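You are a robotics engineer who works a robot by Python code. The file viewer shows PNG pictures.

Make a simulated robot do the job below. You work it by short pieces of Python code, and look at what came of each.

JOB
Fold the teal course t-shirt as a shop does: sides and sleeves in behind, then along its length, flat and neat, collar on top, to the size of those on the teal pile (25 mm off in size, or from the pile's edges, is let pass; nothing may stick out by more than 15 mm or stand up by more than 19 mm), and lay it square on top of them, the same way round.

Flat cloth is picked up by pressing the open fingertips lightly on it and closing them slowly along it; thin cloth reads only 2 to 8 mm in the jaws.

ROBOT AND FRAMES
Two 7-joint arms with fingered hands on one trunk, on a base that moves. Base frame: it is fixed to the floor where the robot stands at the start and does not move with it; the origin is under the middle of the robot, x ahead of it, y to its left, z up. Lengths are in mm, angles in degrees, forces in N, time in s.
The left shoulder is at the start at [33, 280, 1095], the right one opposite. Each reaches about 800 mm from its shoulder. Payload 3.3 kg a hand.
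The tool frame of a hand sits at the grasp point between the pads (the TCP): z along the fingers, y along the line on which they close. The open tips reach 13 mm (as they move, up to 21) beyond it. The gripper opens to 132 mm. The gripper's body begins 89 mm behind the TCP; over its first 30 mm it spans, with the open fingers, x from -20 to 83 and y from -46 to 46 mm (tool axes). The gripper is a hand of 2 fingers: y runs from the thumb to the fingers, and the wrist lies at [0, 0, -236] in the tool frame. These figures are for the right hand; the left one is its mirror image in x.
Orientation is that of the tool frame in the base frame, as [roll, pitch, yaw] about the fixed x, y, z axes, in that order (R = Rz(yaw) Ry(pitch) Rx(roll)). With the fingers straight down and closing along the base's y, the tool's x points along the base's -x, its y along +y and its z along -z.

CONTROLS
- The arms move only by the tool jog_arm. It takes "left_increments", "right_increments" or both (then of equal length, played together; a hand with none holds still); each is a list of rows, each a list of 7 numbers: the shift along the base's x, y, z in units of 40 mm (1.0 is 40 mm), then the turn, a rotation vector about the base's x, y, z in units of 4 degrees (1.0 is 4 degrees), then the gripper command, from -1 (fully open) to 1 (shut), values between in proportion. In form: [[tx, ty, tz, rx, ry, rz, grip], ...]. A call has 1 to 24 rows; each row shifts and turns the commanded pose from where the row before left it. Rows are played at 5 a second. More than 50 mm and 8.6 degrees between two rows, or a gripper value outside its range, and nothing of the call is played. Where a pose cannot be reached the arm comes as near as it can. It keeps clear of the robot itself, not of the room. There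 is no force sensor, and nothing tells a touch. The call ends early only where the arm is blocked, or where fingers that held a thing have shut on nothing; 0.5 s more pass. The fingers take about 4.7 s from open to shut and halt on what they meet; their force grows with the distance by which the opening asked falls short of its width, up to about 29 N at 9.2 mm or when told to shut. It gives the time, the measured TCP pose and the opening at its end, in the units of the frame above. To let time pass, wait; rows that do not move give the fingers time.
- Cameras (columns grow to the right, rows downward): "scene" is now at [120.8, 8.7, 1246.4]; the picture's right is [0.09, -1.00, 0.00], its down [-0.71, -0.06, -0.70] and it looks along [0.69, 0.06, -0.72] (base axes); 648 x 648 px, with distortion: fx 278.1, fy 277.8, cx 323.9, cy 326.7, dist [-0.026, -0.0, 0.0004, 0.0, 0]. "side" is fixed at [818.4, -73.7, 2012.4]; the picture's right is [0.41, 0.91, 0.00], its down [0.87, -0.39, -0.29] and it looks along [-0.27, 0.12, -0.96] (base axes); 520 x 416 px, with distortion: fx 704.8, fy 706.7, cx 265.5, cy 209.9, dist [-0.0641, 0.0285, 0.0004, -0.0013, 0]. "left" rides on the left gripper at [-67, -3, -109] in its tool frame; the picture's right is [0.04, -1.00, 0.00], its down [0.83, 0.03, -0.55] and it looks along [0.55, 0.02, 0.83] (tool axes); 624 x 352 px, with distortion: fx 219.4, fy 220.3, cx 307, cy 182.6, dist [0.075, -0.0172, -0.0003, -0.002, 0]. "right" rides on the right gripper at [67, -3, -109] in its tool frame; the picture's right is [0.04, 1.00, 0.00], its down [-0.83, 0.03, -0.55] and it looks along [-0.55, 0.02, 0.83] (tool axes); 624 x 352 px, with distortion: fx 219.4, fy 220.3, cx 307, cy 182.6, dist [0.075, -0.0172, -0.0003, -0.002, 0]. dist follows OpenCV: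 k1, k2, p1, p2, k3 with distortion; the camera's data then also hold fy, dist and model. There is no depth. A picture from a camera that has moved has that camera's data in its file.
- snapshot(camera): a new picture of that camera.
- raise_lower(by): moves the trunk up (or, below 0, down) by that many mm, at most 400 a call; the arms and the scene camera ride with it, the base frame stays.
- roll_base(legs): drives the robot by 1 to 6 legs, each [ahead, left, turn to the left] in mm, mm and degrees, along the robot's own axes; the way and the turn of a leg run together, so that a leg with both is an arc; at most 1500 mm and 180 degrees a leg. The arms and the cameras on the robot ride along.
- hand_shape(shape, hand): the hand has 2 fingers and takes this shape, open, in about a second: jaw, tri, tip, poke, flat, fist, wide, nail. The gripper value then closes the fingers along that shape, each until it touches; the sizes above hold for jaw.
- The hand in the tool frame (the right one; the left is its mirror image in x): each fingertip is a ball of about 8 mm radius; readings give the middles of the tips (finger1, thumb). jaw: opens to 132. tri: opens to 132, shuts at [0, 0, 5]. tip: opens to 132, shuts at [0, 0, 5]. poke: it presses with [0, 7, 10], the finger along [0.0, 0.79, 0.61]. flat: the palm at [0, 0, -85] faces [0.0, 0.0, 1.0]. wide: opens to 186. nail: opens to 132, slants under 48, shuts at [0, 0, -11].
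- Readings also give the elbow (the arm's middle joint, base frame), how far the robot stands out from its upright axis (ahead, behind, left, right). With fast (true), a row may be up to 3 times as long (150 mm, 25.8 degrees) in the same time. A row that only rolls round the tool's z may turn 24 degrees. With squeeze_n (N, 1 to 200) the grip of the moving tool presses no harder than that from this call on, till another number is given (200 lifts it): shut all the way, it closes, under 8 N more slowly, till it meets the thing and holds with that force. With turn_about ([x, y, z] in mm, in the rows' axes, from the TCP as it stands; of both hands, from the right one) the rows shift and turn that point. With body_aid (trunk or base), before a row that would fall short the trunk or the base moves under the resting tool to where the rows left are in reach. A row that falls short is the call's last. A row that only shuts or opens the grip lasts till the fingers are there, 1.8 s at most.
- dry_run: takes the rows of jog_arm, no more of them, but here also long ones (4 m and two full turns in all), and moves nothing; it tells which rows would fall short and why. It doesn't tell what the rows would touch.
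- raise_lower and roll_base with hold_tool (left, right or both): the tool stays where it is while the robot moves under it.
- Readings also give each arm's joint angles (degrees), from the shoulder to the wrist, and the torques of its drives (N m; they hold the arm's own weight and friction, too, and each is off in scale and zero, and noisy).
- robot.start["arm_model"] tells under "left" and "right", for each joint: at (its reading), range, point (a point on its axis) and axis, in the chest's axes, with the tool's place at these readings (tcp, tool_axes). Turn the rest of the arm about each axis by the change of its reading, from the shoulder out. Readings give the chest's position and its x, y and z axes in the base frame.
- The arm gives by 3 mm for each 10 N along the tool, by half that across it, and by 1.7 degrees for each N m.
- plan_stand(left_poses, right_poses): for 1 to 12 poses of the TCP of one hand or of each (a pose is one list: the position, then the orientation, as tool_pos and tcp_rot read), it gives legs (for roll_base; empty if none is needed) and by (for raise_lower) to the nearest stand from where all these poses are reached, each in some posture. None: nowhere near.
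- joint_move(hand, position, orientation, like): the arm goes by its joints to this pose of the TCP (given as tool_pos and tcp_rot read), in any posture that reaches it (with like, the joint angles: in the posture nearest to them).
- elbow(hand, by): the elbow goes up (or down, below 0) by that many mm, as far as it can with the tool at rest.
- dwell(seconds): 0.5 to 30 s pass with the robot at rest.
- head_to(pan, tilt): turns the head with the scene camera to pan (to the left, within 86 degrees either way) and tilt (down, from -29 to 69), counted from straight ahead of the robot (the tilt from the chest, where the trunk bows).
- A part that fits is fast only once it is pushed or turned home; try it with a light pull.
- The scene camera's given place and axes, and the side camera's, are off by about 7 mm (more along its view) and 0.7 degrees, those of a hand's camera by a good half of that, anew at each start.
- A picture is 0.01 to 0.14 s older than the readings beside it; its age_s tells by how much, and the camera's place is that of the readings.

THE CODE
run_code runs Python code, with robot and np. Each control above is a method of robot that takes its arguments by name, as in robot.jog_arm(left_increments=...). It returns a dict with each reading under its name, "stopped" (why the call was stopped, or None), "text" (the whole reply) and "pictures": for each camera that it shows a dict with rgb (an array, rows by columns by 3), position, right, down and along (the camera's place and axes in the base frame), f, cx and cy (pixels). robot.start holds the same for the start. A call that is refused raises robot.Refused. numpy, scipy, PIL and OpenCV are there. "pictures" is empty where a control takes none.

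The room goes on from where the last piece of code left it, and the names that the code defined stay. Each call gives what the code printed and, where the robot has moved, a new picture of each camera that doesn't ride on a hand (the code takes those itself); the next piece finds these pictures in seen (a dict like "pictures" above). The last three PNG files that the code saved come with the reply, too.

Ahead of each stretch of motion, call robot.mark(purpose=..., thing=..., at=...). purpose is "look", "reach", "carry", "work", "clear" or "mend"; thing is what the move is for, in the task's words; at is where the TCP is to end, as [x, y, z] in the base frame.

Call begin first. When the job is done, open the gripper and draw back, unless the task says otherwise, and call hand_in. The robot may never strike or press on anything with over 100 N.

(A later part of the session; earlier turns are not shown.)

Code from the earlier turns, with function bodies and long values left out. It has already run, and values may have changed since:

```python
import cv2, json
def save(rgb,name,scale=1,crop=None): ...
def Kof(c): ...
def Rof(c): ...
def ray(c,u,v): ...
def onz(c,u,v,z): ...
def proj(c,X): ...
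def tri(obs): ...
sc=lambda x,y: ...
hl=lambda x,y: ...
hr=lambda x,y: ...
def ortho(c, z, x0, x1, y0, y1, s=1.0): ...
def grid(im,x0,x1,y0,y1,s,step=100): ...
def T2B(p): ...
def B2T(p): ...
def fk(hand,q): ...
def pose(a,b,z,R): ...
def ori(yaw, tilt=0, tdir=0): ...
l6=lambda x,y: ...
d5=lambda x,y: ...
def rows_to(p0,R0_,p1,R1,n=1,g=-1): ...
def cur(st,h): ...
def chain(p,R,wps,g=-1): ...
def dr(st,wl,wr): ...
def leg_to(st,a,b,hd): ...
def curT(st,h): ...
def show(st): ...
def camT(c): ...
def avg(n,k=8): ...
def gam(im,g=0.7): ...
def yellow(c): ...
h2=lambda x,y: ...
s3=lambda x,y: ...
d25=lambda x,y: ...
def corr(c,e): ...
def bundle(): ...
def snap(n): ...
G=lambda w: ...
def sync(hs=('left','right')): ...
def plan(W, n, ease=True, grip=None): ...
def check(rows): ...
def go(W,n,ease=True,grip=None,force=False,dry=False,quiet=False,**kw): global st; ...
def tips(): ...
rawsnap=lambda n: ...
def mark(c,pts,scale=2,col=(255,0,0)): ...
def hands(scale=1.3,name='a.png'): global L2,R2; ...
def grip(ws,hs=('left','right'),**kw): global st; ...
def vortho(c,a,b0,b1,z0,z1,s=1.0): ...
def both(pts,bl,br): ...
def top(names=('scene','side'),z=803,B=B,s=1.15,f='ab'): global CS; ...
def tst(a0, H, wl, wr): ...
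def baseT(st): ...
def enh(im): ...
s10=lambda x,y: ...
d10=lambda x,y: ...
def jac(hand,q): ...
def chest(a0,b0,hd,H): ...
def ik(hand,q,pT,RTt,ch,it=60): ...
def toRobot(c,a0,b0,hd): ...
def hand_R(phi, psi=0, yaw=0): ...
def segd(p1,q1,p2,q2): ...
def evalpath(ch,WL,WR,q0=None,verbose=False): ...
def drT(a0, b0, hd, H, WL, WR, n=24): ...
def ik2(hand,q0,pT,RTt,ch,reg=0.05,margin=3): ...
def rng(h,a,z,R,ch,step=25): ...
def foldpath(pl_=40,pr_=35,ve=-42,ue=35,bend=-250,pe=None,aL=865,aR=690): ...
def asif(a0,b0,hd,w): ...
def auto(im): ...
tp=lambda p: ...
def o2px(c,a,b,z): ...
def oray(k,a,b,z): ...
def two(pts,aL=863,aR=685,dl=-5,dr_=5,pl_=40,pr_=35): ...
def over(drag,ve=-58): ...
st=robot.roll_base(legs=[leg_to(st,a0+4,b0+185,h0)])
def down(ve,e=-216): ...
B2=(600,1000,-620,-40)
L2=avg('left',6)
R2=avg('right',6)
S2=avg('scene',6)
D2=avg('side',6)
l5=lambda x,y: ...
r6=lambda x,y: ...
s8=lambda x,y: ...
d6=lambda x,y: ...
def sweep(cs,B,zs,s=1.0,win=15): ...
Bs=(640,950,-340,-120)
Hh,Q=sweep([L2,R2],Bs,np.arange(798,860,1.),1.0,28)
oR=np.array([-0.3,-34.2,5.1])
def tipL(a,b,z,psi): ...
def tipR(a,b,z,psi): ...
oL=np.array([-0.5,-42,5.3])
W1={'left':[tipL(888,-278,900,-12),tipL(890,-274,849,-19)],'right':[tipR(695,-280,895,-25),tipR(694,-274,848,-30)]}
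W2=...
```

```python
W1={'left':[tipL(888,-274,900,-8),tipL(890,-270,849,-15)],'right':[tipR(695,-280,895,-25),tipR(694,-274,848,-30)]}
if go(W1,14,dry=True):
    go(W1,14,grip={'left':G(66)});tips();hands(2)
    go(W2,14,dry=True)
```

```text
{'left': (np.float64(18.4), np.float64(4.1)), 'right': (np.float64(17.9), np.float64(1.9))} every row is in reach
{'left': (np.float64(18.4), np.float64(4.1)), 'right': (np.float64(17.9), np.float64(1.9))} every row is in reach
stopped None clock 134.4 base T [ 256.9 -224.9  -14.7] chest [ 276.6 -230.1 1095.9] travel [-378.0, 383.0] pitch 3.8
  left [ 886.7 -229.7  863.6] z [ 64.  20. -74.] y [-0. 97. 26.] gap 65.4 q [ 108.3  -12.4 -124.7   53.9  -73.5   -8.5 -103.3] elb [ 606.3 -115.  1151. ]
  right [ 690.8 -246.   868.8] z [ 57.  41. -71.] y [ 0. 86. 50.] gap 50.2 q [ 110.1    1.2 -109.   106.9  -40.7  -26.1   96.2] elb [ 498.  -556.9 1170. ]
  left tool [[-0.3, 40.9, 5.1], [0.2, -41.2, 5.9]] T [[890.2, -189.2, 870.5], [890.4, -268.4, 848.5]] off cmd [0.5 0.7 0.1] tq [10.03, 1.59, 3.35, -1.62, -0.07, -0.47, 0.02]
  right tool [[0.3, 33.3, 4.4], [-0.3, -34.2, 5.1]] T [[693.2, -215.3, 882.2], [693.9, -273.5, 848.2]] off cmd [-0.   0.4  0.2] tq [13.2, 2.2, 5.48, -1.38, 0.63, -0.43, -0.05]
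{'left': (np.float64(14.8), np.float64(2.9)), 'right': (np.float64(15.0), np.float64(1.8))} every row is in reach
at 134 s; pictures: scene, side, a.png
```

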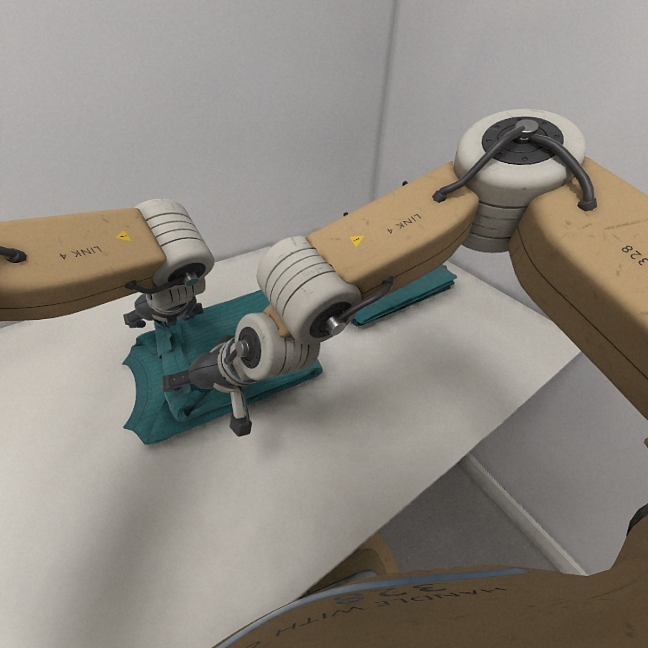

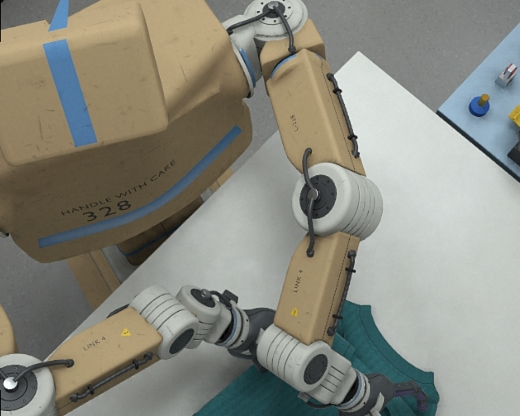

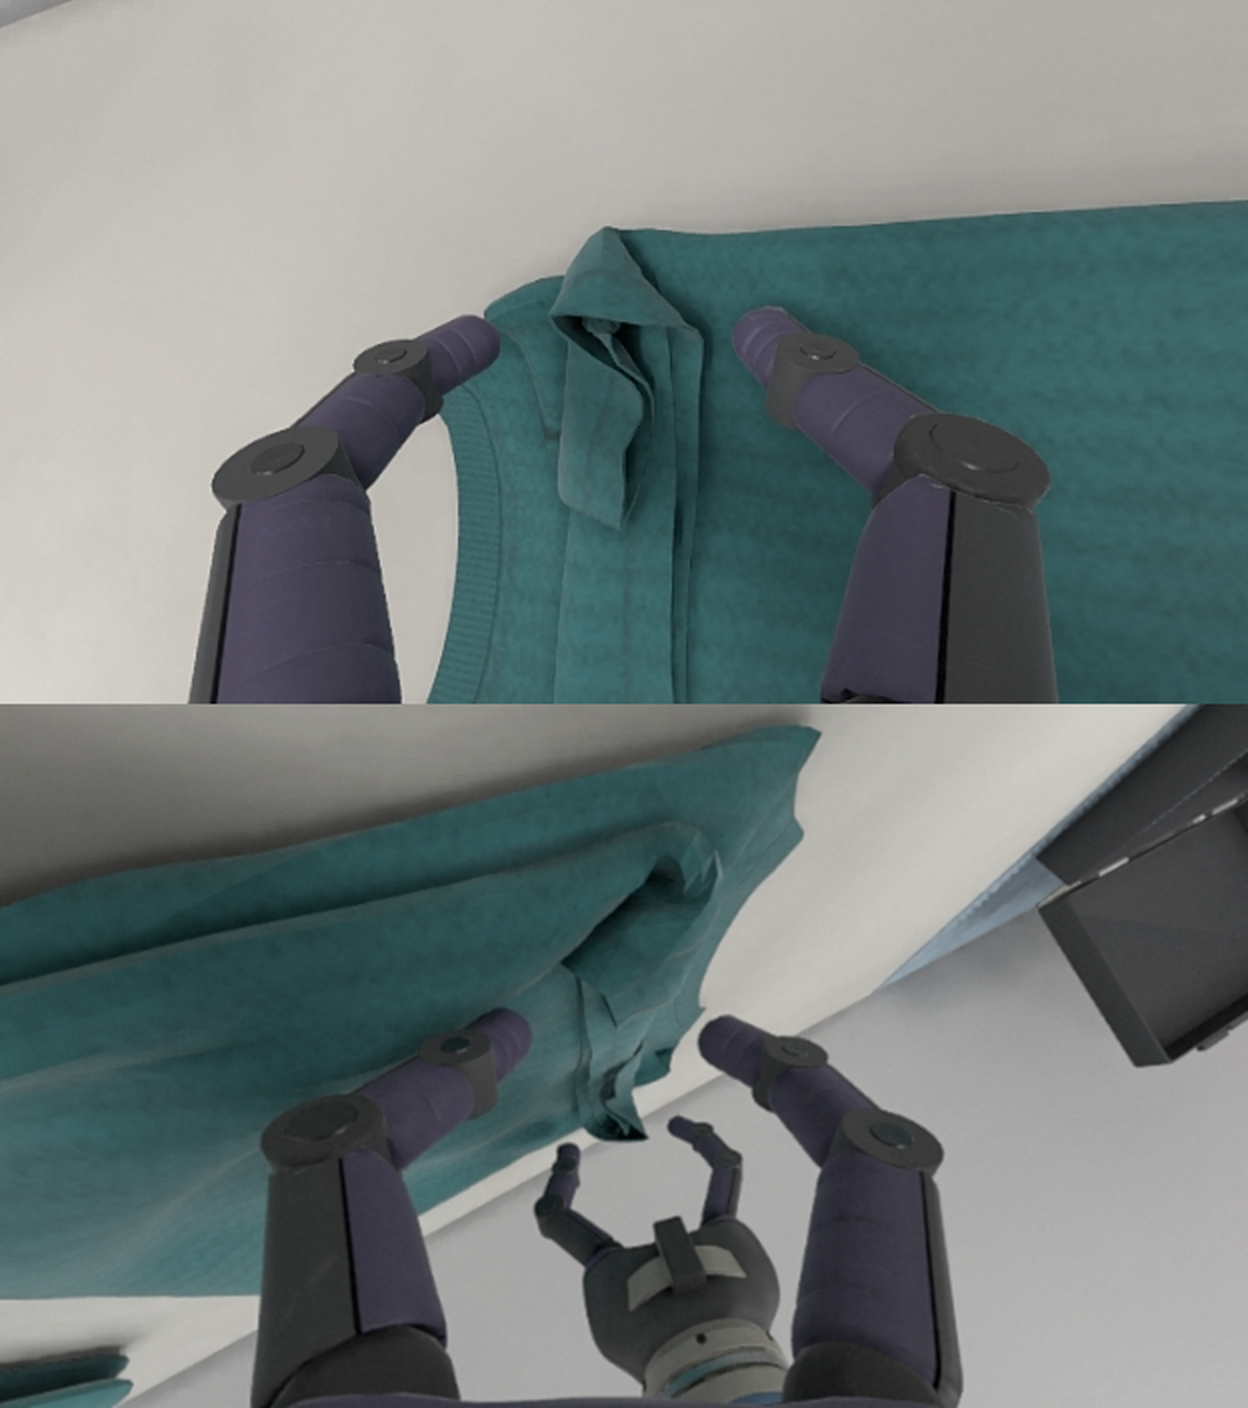

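```python
W2={'left':[tipL(895,-256,837,-18),tipL(896,-228,839,-24),tipL(897,-190,849,-28),tipL(898,-150,846,-28),tipL(900,-112,838,-25)],
    'right':[tipR(692,-258,844,-31),tipR(693,-230,845,-33),tipR(698,-188,853,-38),tipR(702,-146,848,-43),tipR(705,-108,840,-47)]}
if go(W2,18,dry=True):
    go(W2,18);tips();hands(2)
    S2=avg('scene',4);D2=avg('side',3)
    save(np.vstack([grid(gam(ortho(c,812,*B2,s=1.8)),*B2,1.8,50) for c in (S2,D2)]),'b.png')
```

```text
{'left': (np.float64(12.0), np.float64(2.3)), 'right': (np.float64(12.1), np.float64(1.5))} every row is in reach
{'left': (np.float64(12.0), np.float64(2.3)), 'right': (np.float64(12.1), np.float64(1.5))} every row is in reach
stopped None clock 139.2 base T [ 257.2 -223.7  -14.7] chest [ 276.9 -228.9 1095.4] travel [-378.0, 383.0] pitch 3.8
  left [896.2 -75.  859.3] z [ 64.  32. -70.] y [ 1. 91. 42.] gap 65.4 q [ 113.3    9.2 -128.9   82.5  -75.3  -18.6 -102.1] elb [ 638.7  -10.4 1177. ]
  right [702.2 -87.6 867.8] z [ 57.  60. -56.] y [ 0. 68. 73.] gap 50.2 q [  96.7  -16.6 -105.1   84.   -27.9  -29.    90.8] elb [ 509.9 -467.4 1103. ]
  left tool [[-0.3, 40.9, 5.1], [0.2, -41.2, 5.9]] T [[900.0, -36.4, 873.1], [899.6, -110.5, 837.7]] off cmd [0.  0.5 0.2] tq [10.09, -0.39, 4.41, -1.16, -0.49, -0.54, -0.03]
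  right tool [[0.3, 33.3, 4.4], [-0.3, -34.2, 5.1]] T [[704.5, -62.1, 889.5], [705.3, -108.1, 840.1]] off cmd [ 0.4 -0.   0.1] tq [12.63, 1.37, 5.9, -0.79, 1.09, -0.25, -0.07]
at 139 s; pictures: scene, side, a.png, b.png
```

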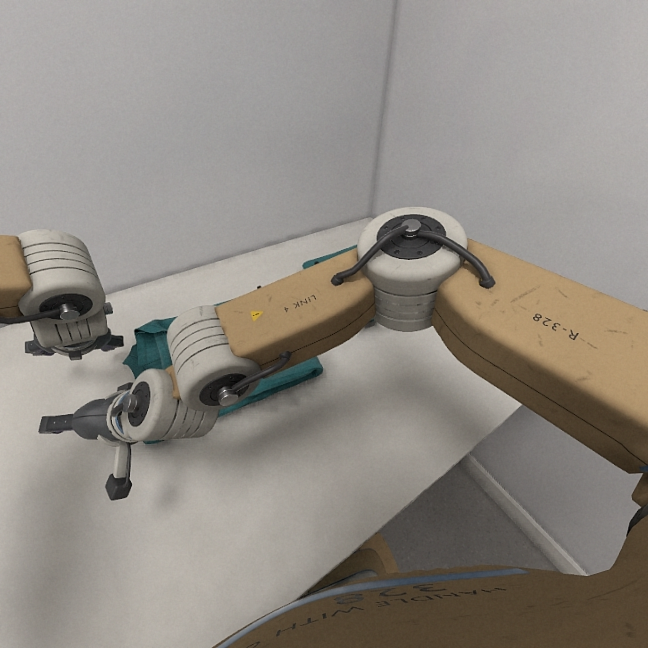

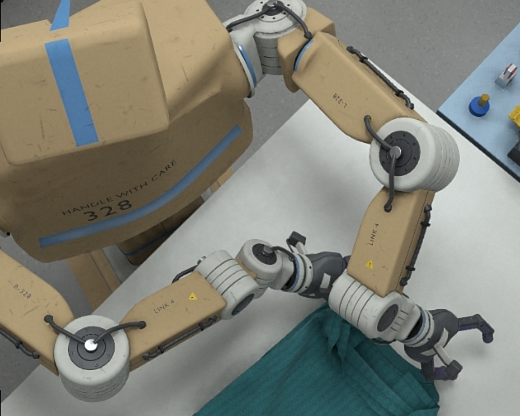

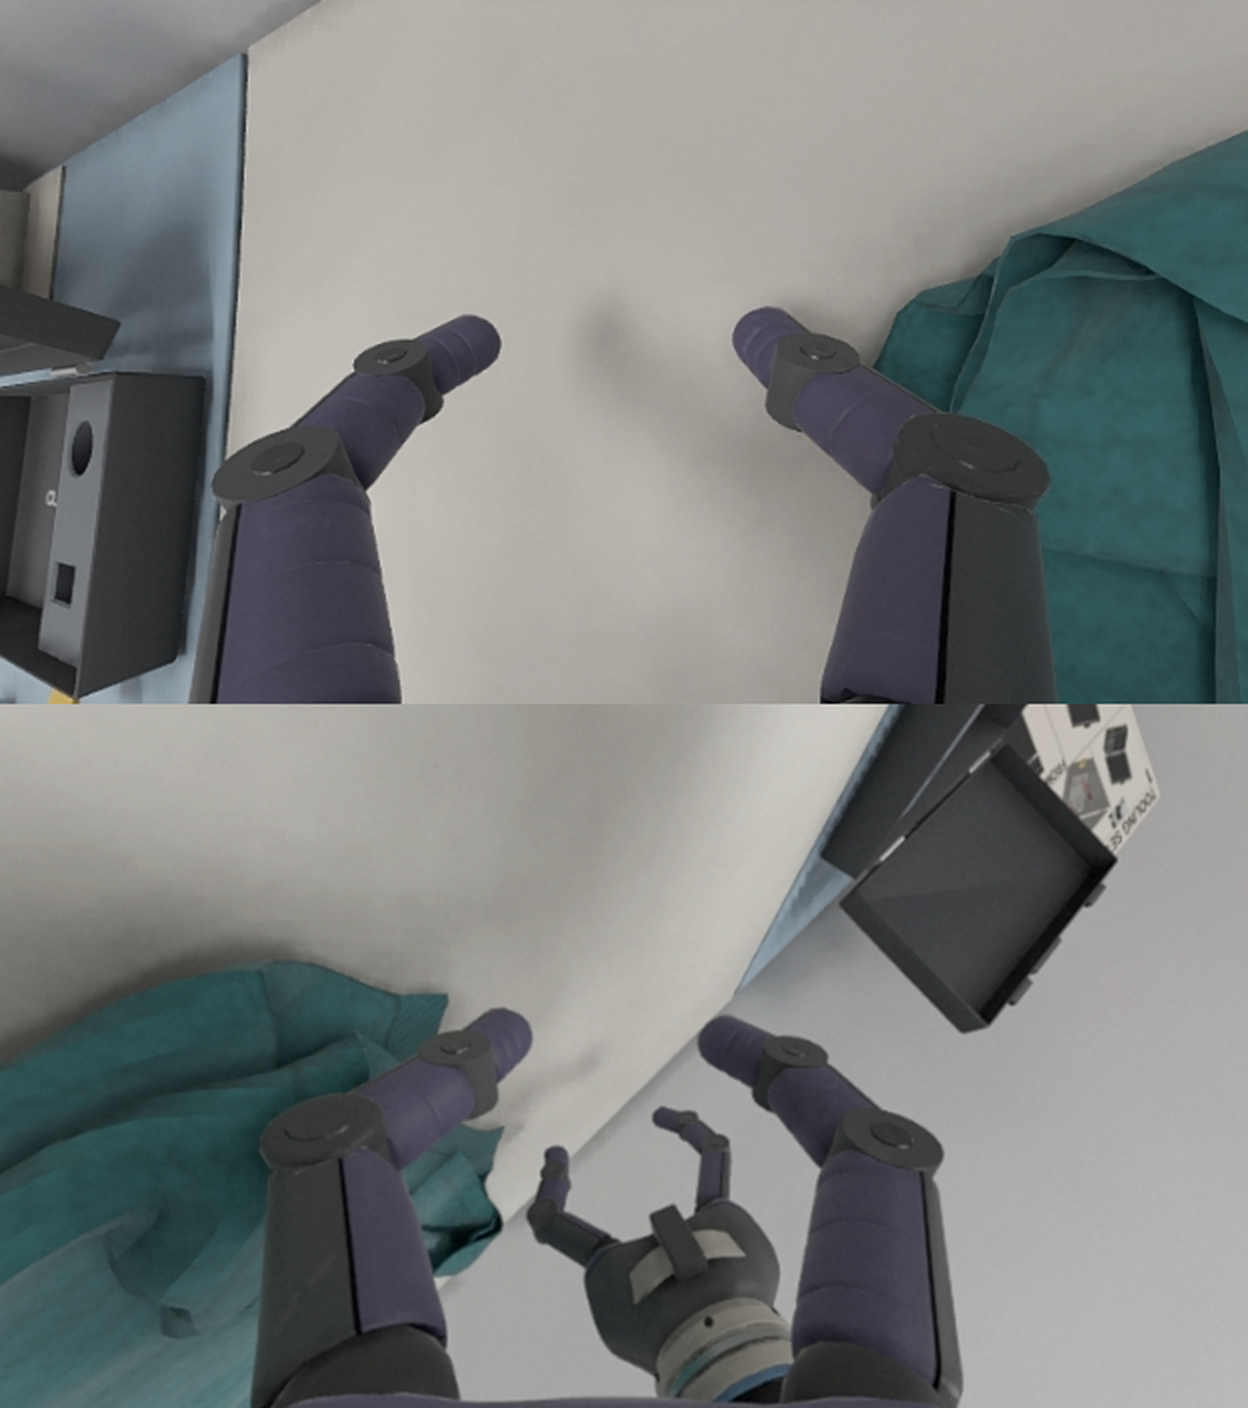

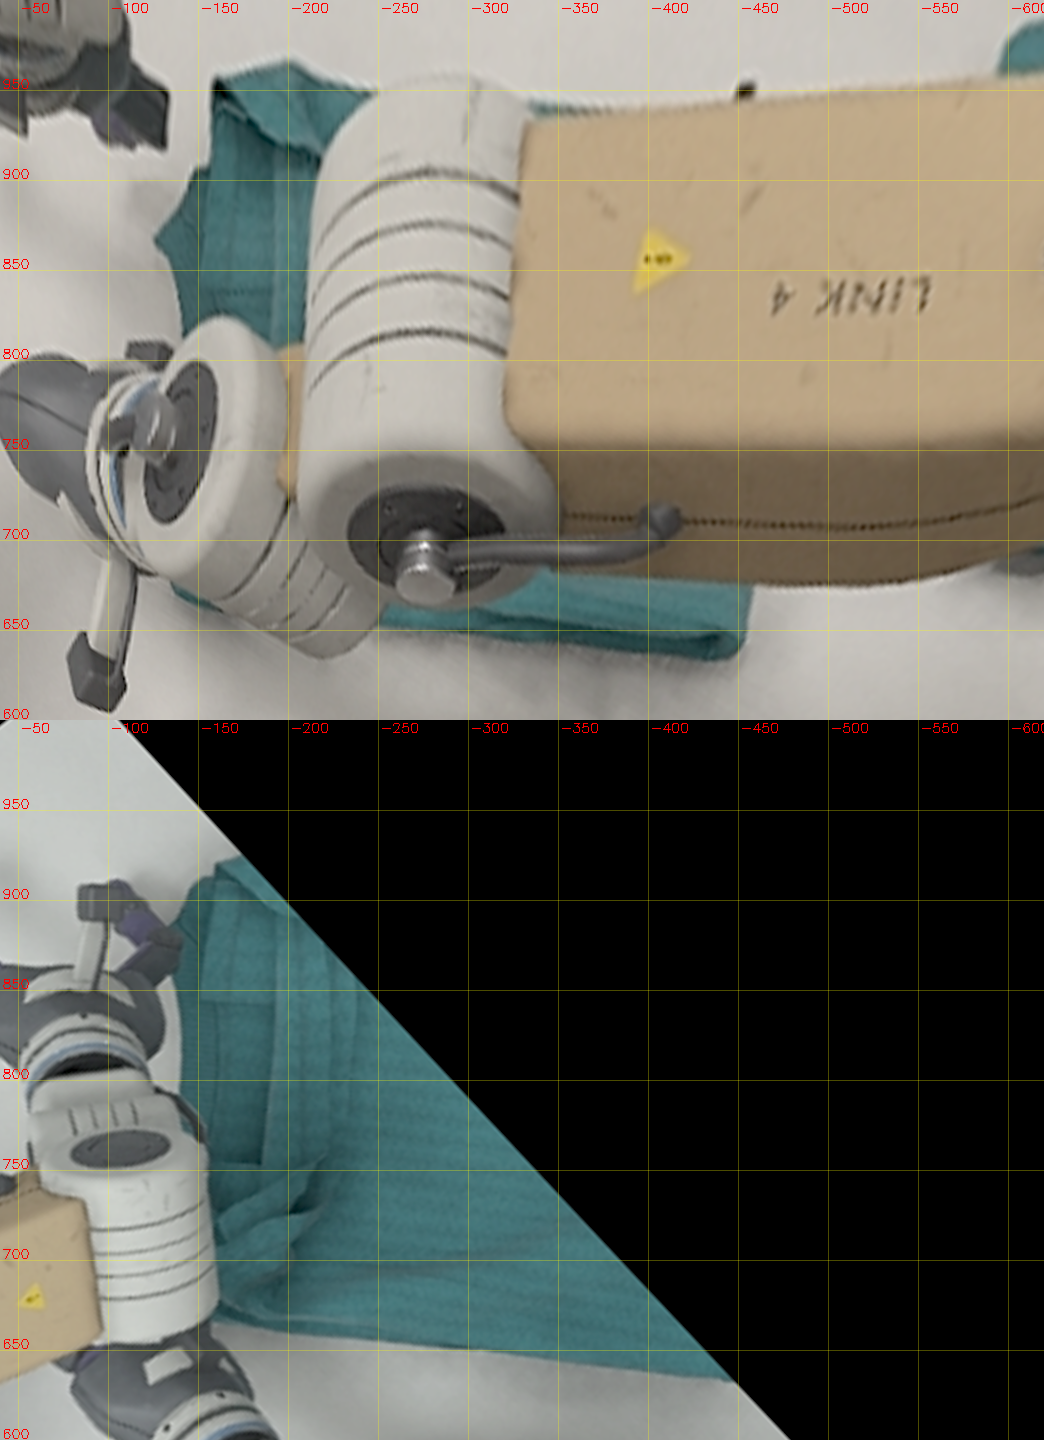

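```python
W={'left':[([890,-95,905],hand_R(40,-18)),([865,-200,935],hand_R(40,5))],'right':[([700,-105,910],hand_R(35,-45)),([690,-250,935],hand_R(35,-15))]}
if go(W,14,dry=True):
    go(W,14,grip={'left':G(50)});tips()
    L2=avg('left',6);R2=avg('right',6);S2=avg('scene',6);D2=avg('side',6)
    def loc(im,g=.55):
        im=im.astype(float);return np.clip((im-[5,30,30])*2.3,0,255).astype(np.uint8)
    save(loc(np.vstack([L2['rgb'],R2['rgb']])),'a.png',2)
    save(np.hstack([cv2.resize(loc(S2['rgb'][305:455,115:235]),None,fx=6,fy=6,interpolation=cv2.INTER_CUBIC),cv2.resize(loc(D2['rgb'][266:416,280:450]),None,fx=6,fy=6,interpolation=cv2.INTER_CUBIC)]),'c.png')
```

```text
{'left': (np.float64(16.6), np.float64(2.7)), 'right': (np.float64(21.1), np.float64(3.5))} every row is in reach
{'left': (np.float64(16.6), np.float64(2.7)), 'right': (np.float64(21.1), np.float64(3.5))} every row is in reach
stopped None clock 142.6 base T [ 257.  -223.9  -14.7] chest [ 276.6 -229.1 1095.8] travel [-378.0, 383.0] pitch 3.8
  left [ 864.7 -199.8  934.6] z [ 64.  -7. -77.] y [  0. 100.  -9.] gap 50.2 q [ 120.3   13.6 -112.1   90.   -70.4  -14.1  -88.2] elb [ 627.5   11.8 1216. ]
  right [ 690.3 -250.2  935.5] z [ 58.  21. -79.] y [ 0. 97. 26.] gap 50.2 q [120.4  -7.3 -96.8  98.7 -64.9 -11.8  99. ] elb [ 484.2 -507.5 1221. ]
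  left tool [[-0.1, 32.9, 4.5], [0.0, -34.2, 3.7]] T [[867.6, -167.4, 928.3], [867.0, -234.2, 934.8]] off cmd [-0.3  0.2 -0.4] tq [9.46, 0.51, 6.06, -1.11, 0.29, -0.47, -0.04]
  right tool [[0.3, 33.3, 4.4], [0.2, -33.6, 5.4]] T [[692.8, -217.1, 940.4], [693.1, -281.5, 922.5]] off cmd [ 0.3 -0.2  0.5] tq [11.33, 3.48, 4.76, -2.75, 0.23, -0.47, -0.04]
at 143 s; pictures: scene, side, a.png, c.png
```

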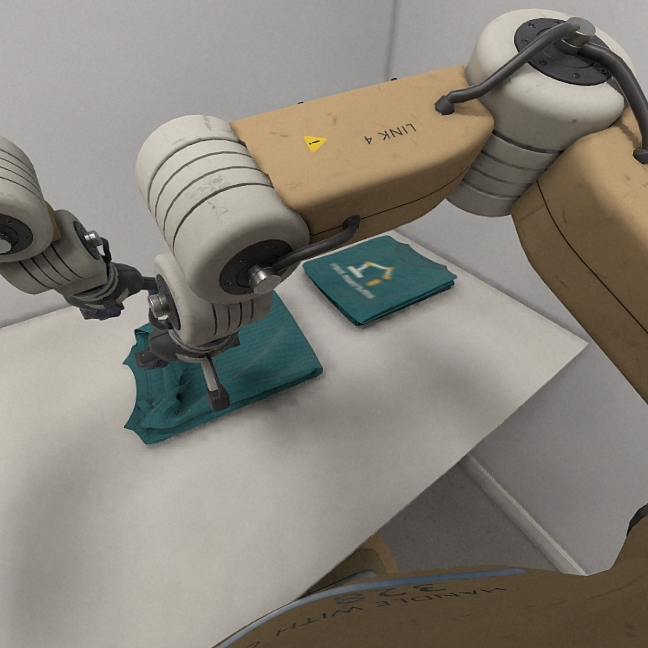

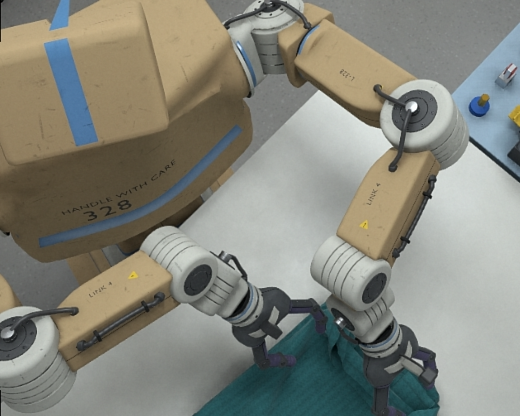

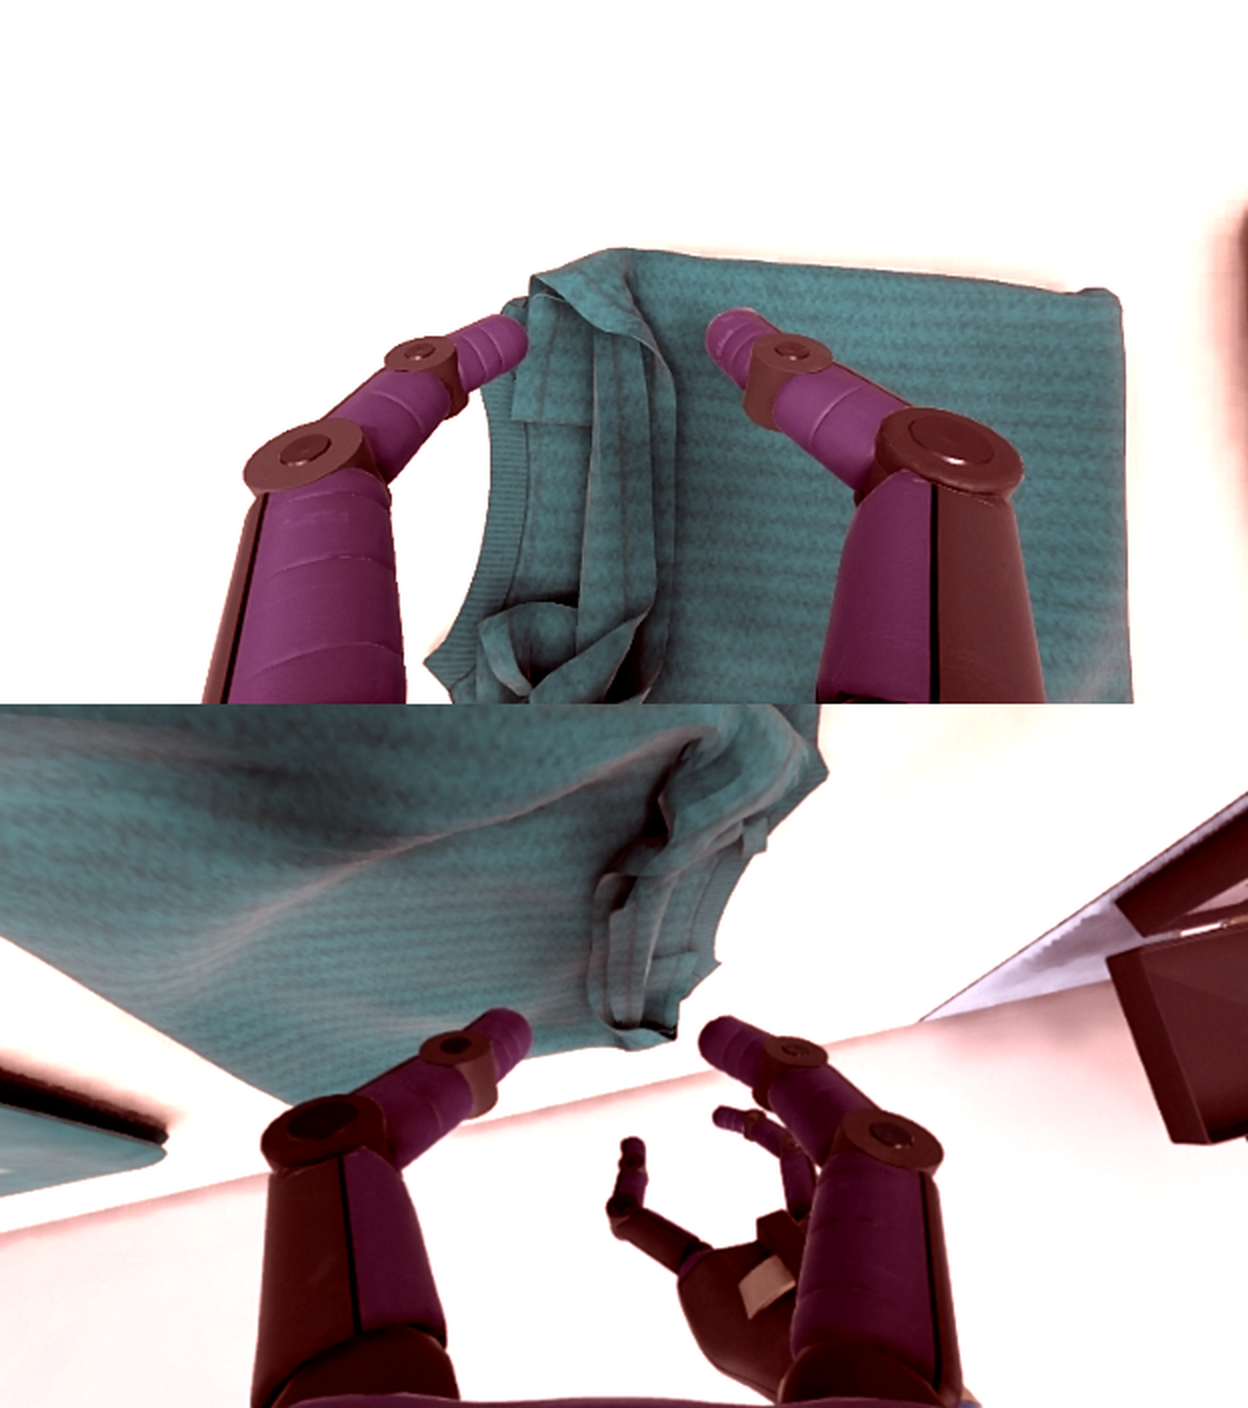

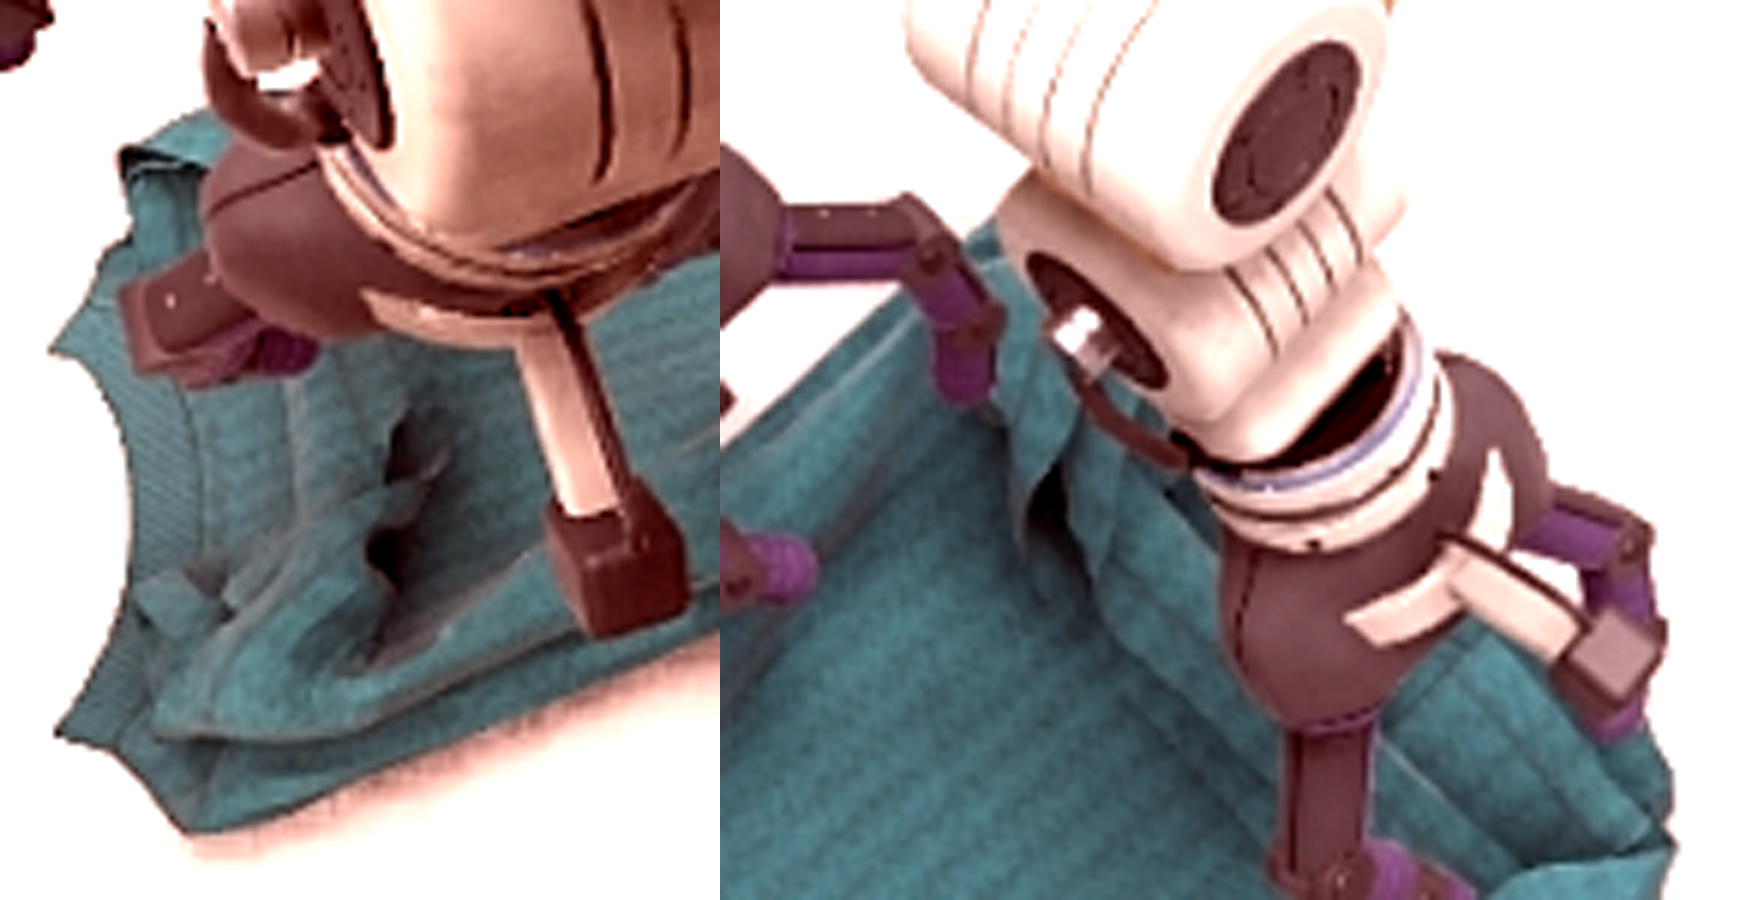

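```python
show(st)
```

```text
stopped None clock 142.6 base T [ 257.  -223.9  -14.7] chest [ 276.6 -229.1 1095.8] travel [-378.0, 383.0] pitch 3.8
  left [ 864.7 -199.8  934.6] z [ 64.  -7. -77.] y [  0. 100.  -9.] gap 50.2 q [ 120.3   13.6 -112.1   90.   -70.4  -14.1  -88.2] elb [ 627.5   11.8 1216. ]
  right [ 690.3 -250.2  935.5] z [ 58.  21. -79.] y [ 0. 97. 26.] gap 50.2 q [120.4  -7.3 -96.8  98.7 -64.9 -11.8  99. ] elb [ 484.2 -507.5 1221. ]
at 143 s; pictures: none, as the robot has not moved
```

```python
L2=avg('left',4);R2=avg('right',4);S2=avg('scene',4);D2=avg('side',4)
save(gam(np.vstack([L2['rgb'],R2['rgb']]),.7),'a.png',1.7)
Bq=(580,1000,-520,-40)
o1=grid(gam(ortho(S2,820,*Bq,s=1.6),.7),*Bq,1.6,50);o2=grid(gam(ortho(D2,820,*Bq,s=1.6),.7),*Bq,1.6,50)
save(np.hstack([o1,o2]),'b.png')
save(gam(S2['rgb'],.8),'c.png',1.5)
```

```text
at 143 s; pictures: a.png, b.png, c.png
```

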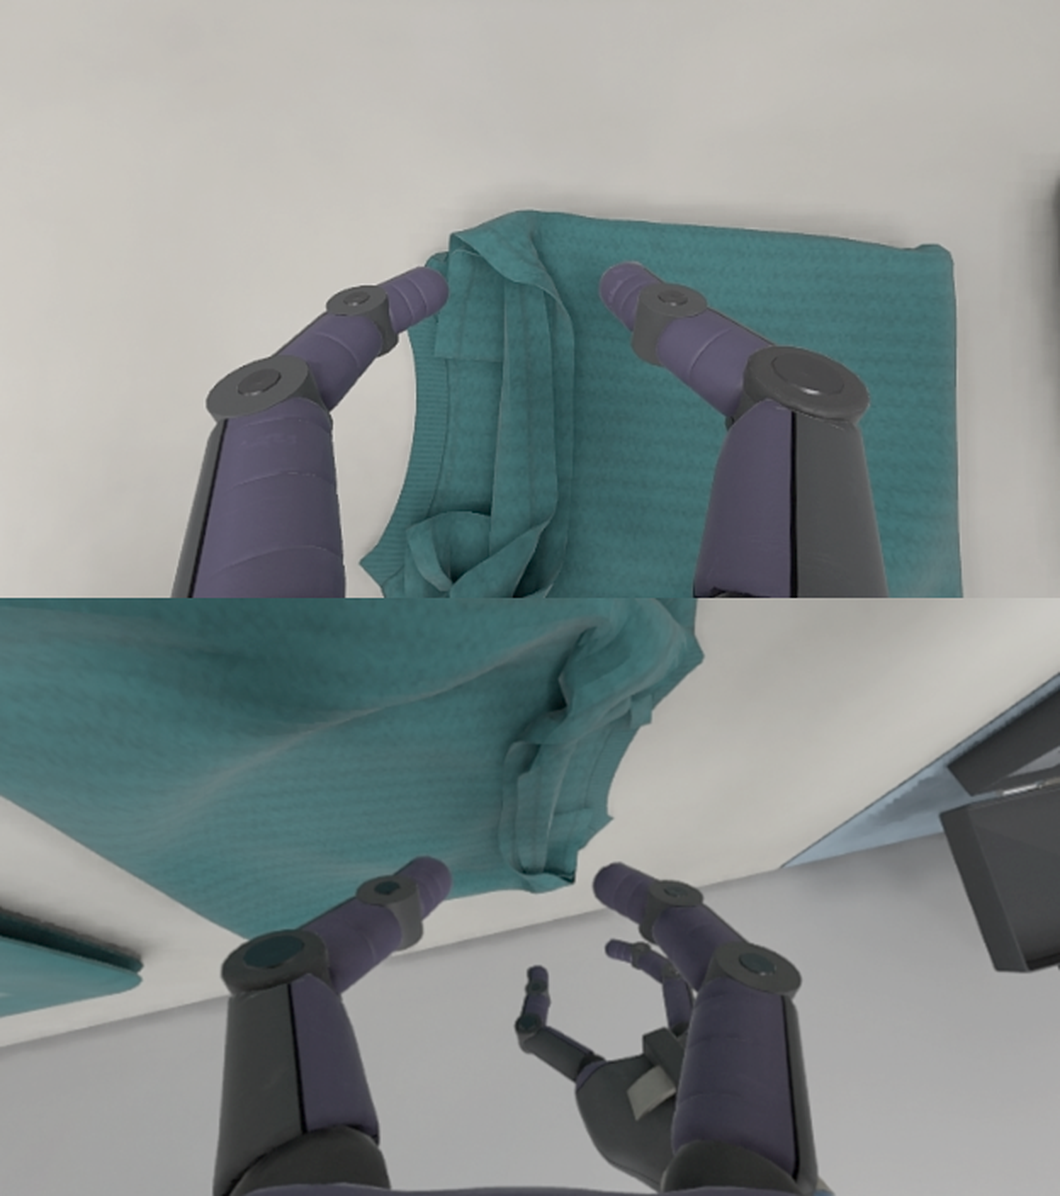

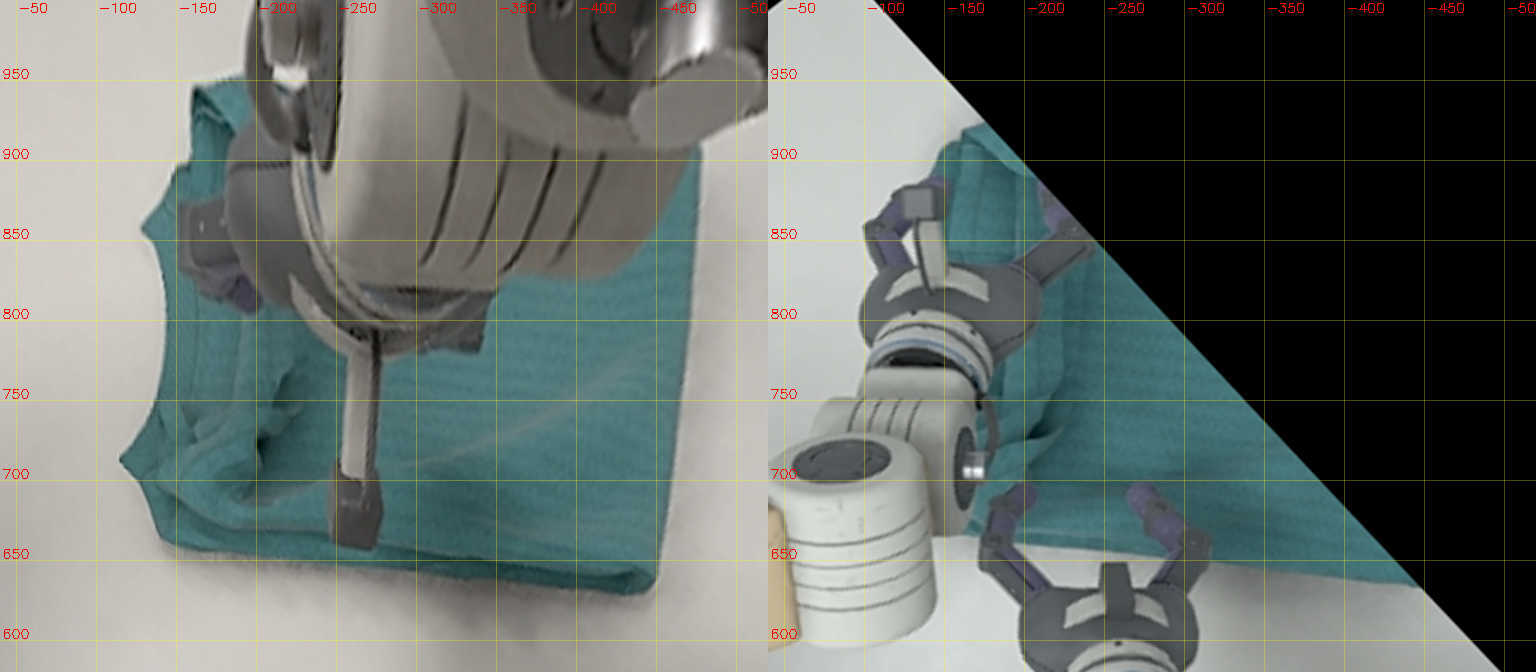

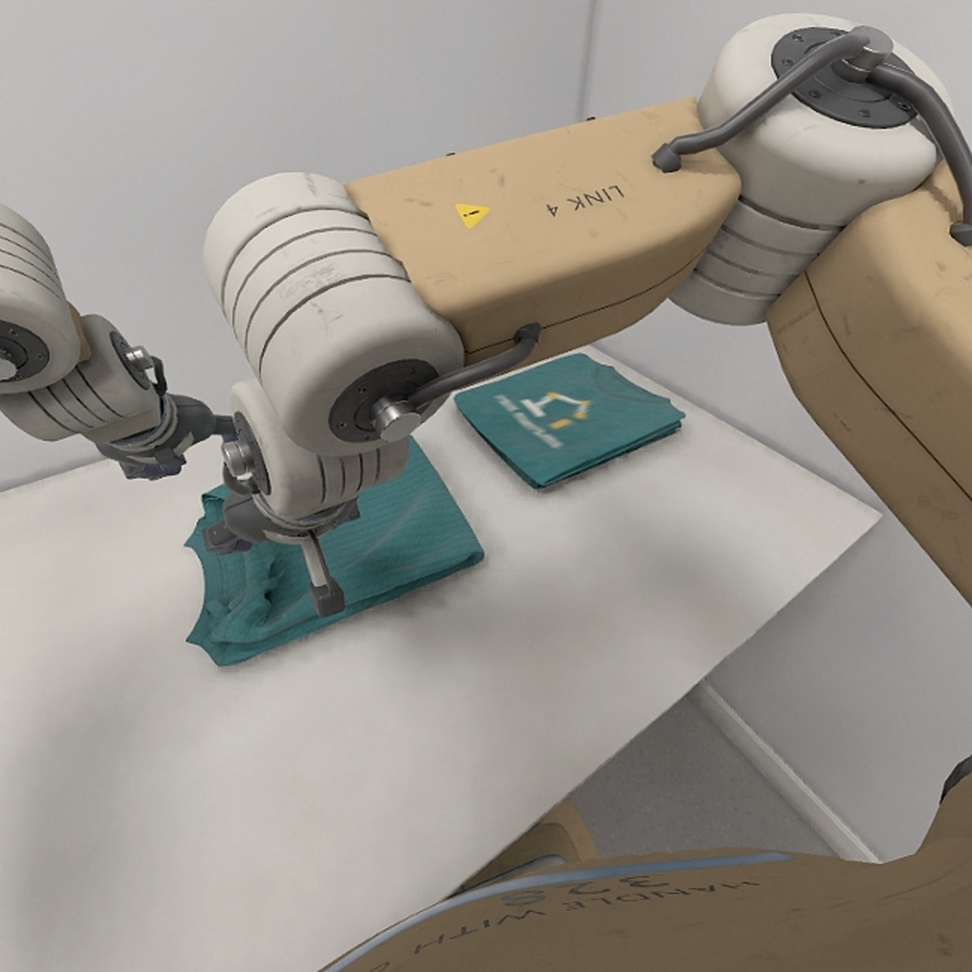

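```python
def strong(im,lo=None,hi=None):
    im=np.asarray(im,float); g=im[...,1]*0.6+im[...,2]*0.4
    lo=20 if lo is None else lo; hi=135 if hi is None else hi
    g=np.clip((g-lo)/(hi-lo),0,1)*255
    return np.dstack([g]*3)
save(strong(L2['rgb']),'a.png',5,(200,110,380,352))
save(strong(R2['rgb'][::-1,::-1]),'b.png',5,(190,160,360,352))
save(strong(S2['rgb']),'c.png',7,(115,315,245,455))
print(L2['position'],R2['position'],S2['position'])
```

```text
[ 847.4 -190.1 1052.5] [ 573.5 -266.6  985.3] [ 371.7 -277.  1251. ]
at 143 s; pictures: a.png, b.png, c.png
```

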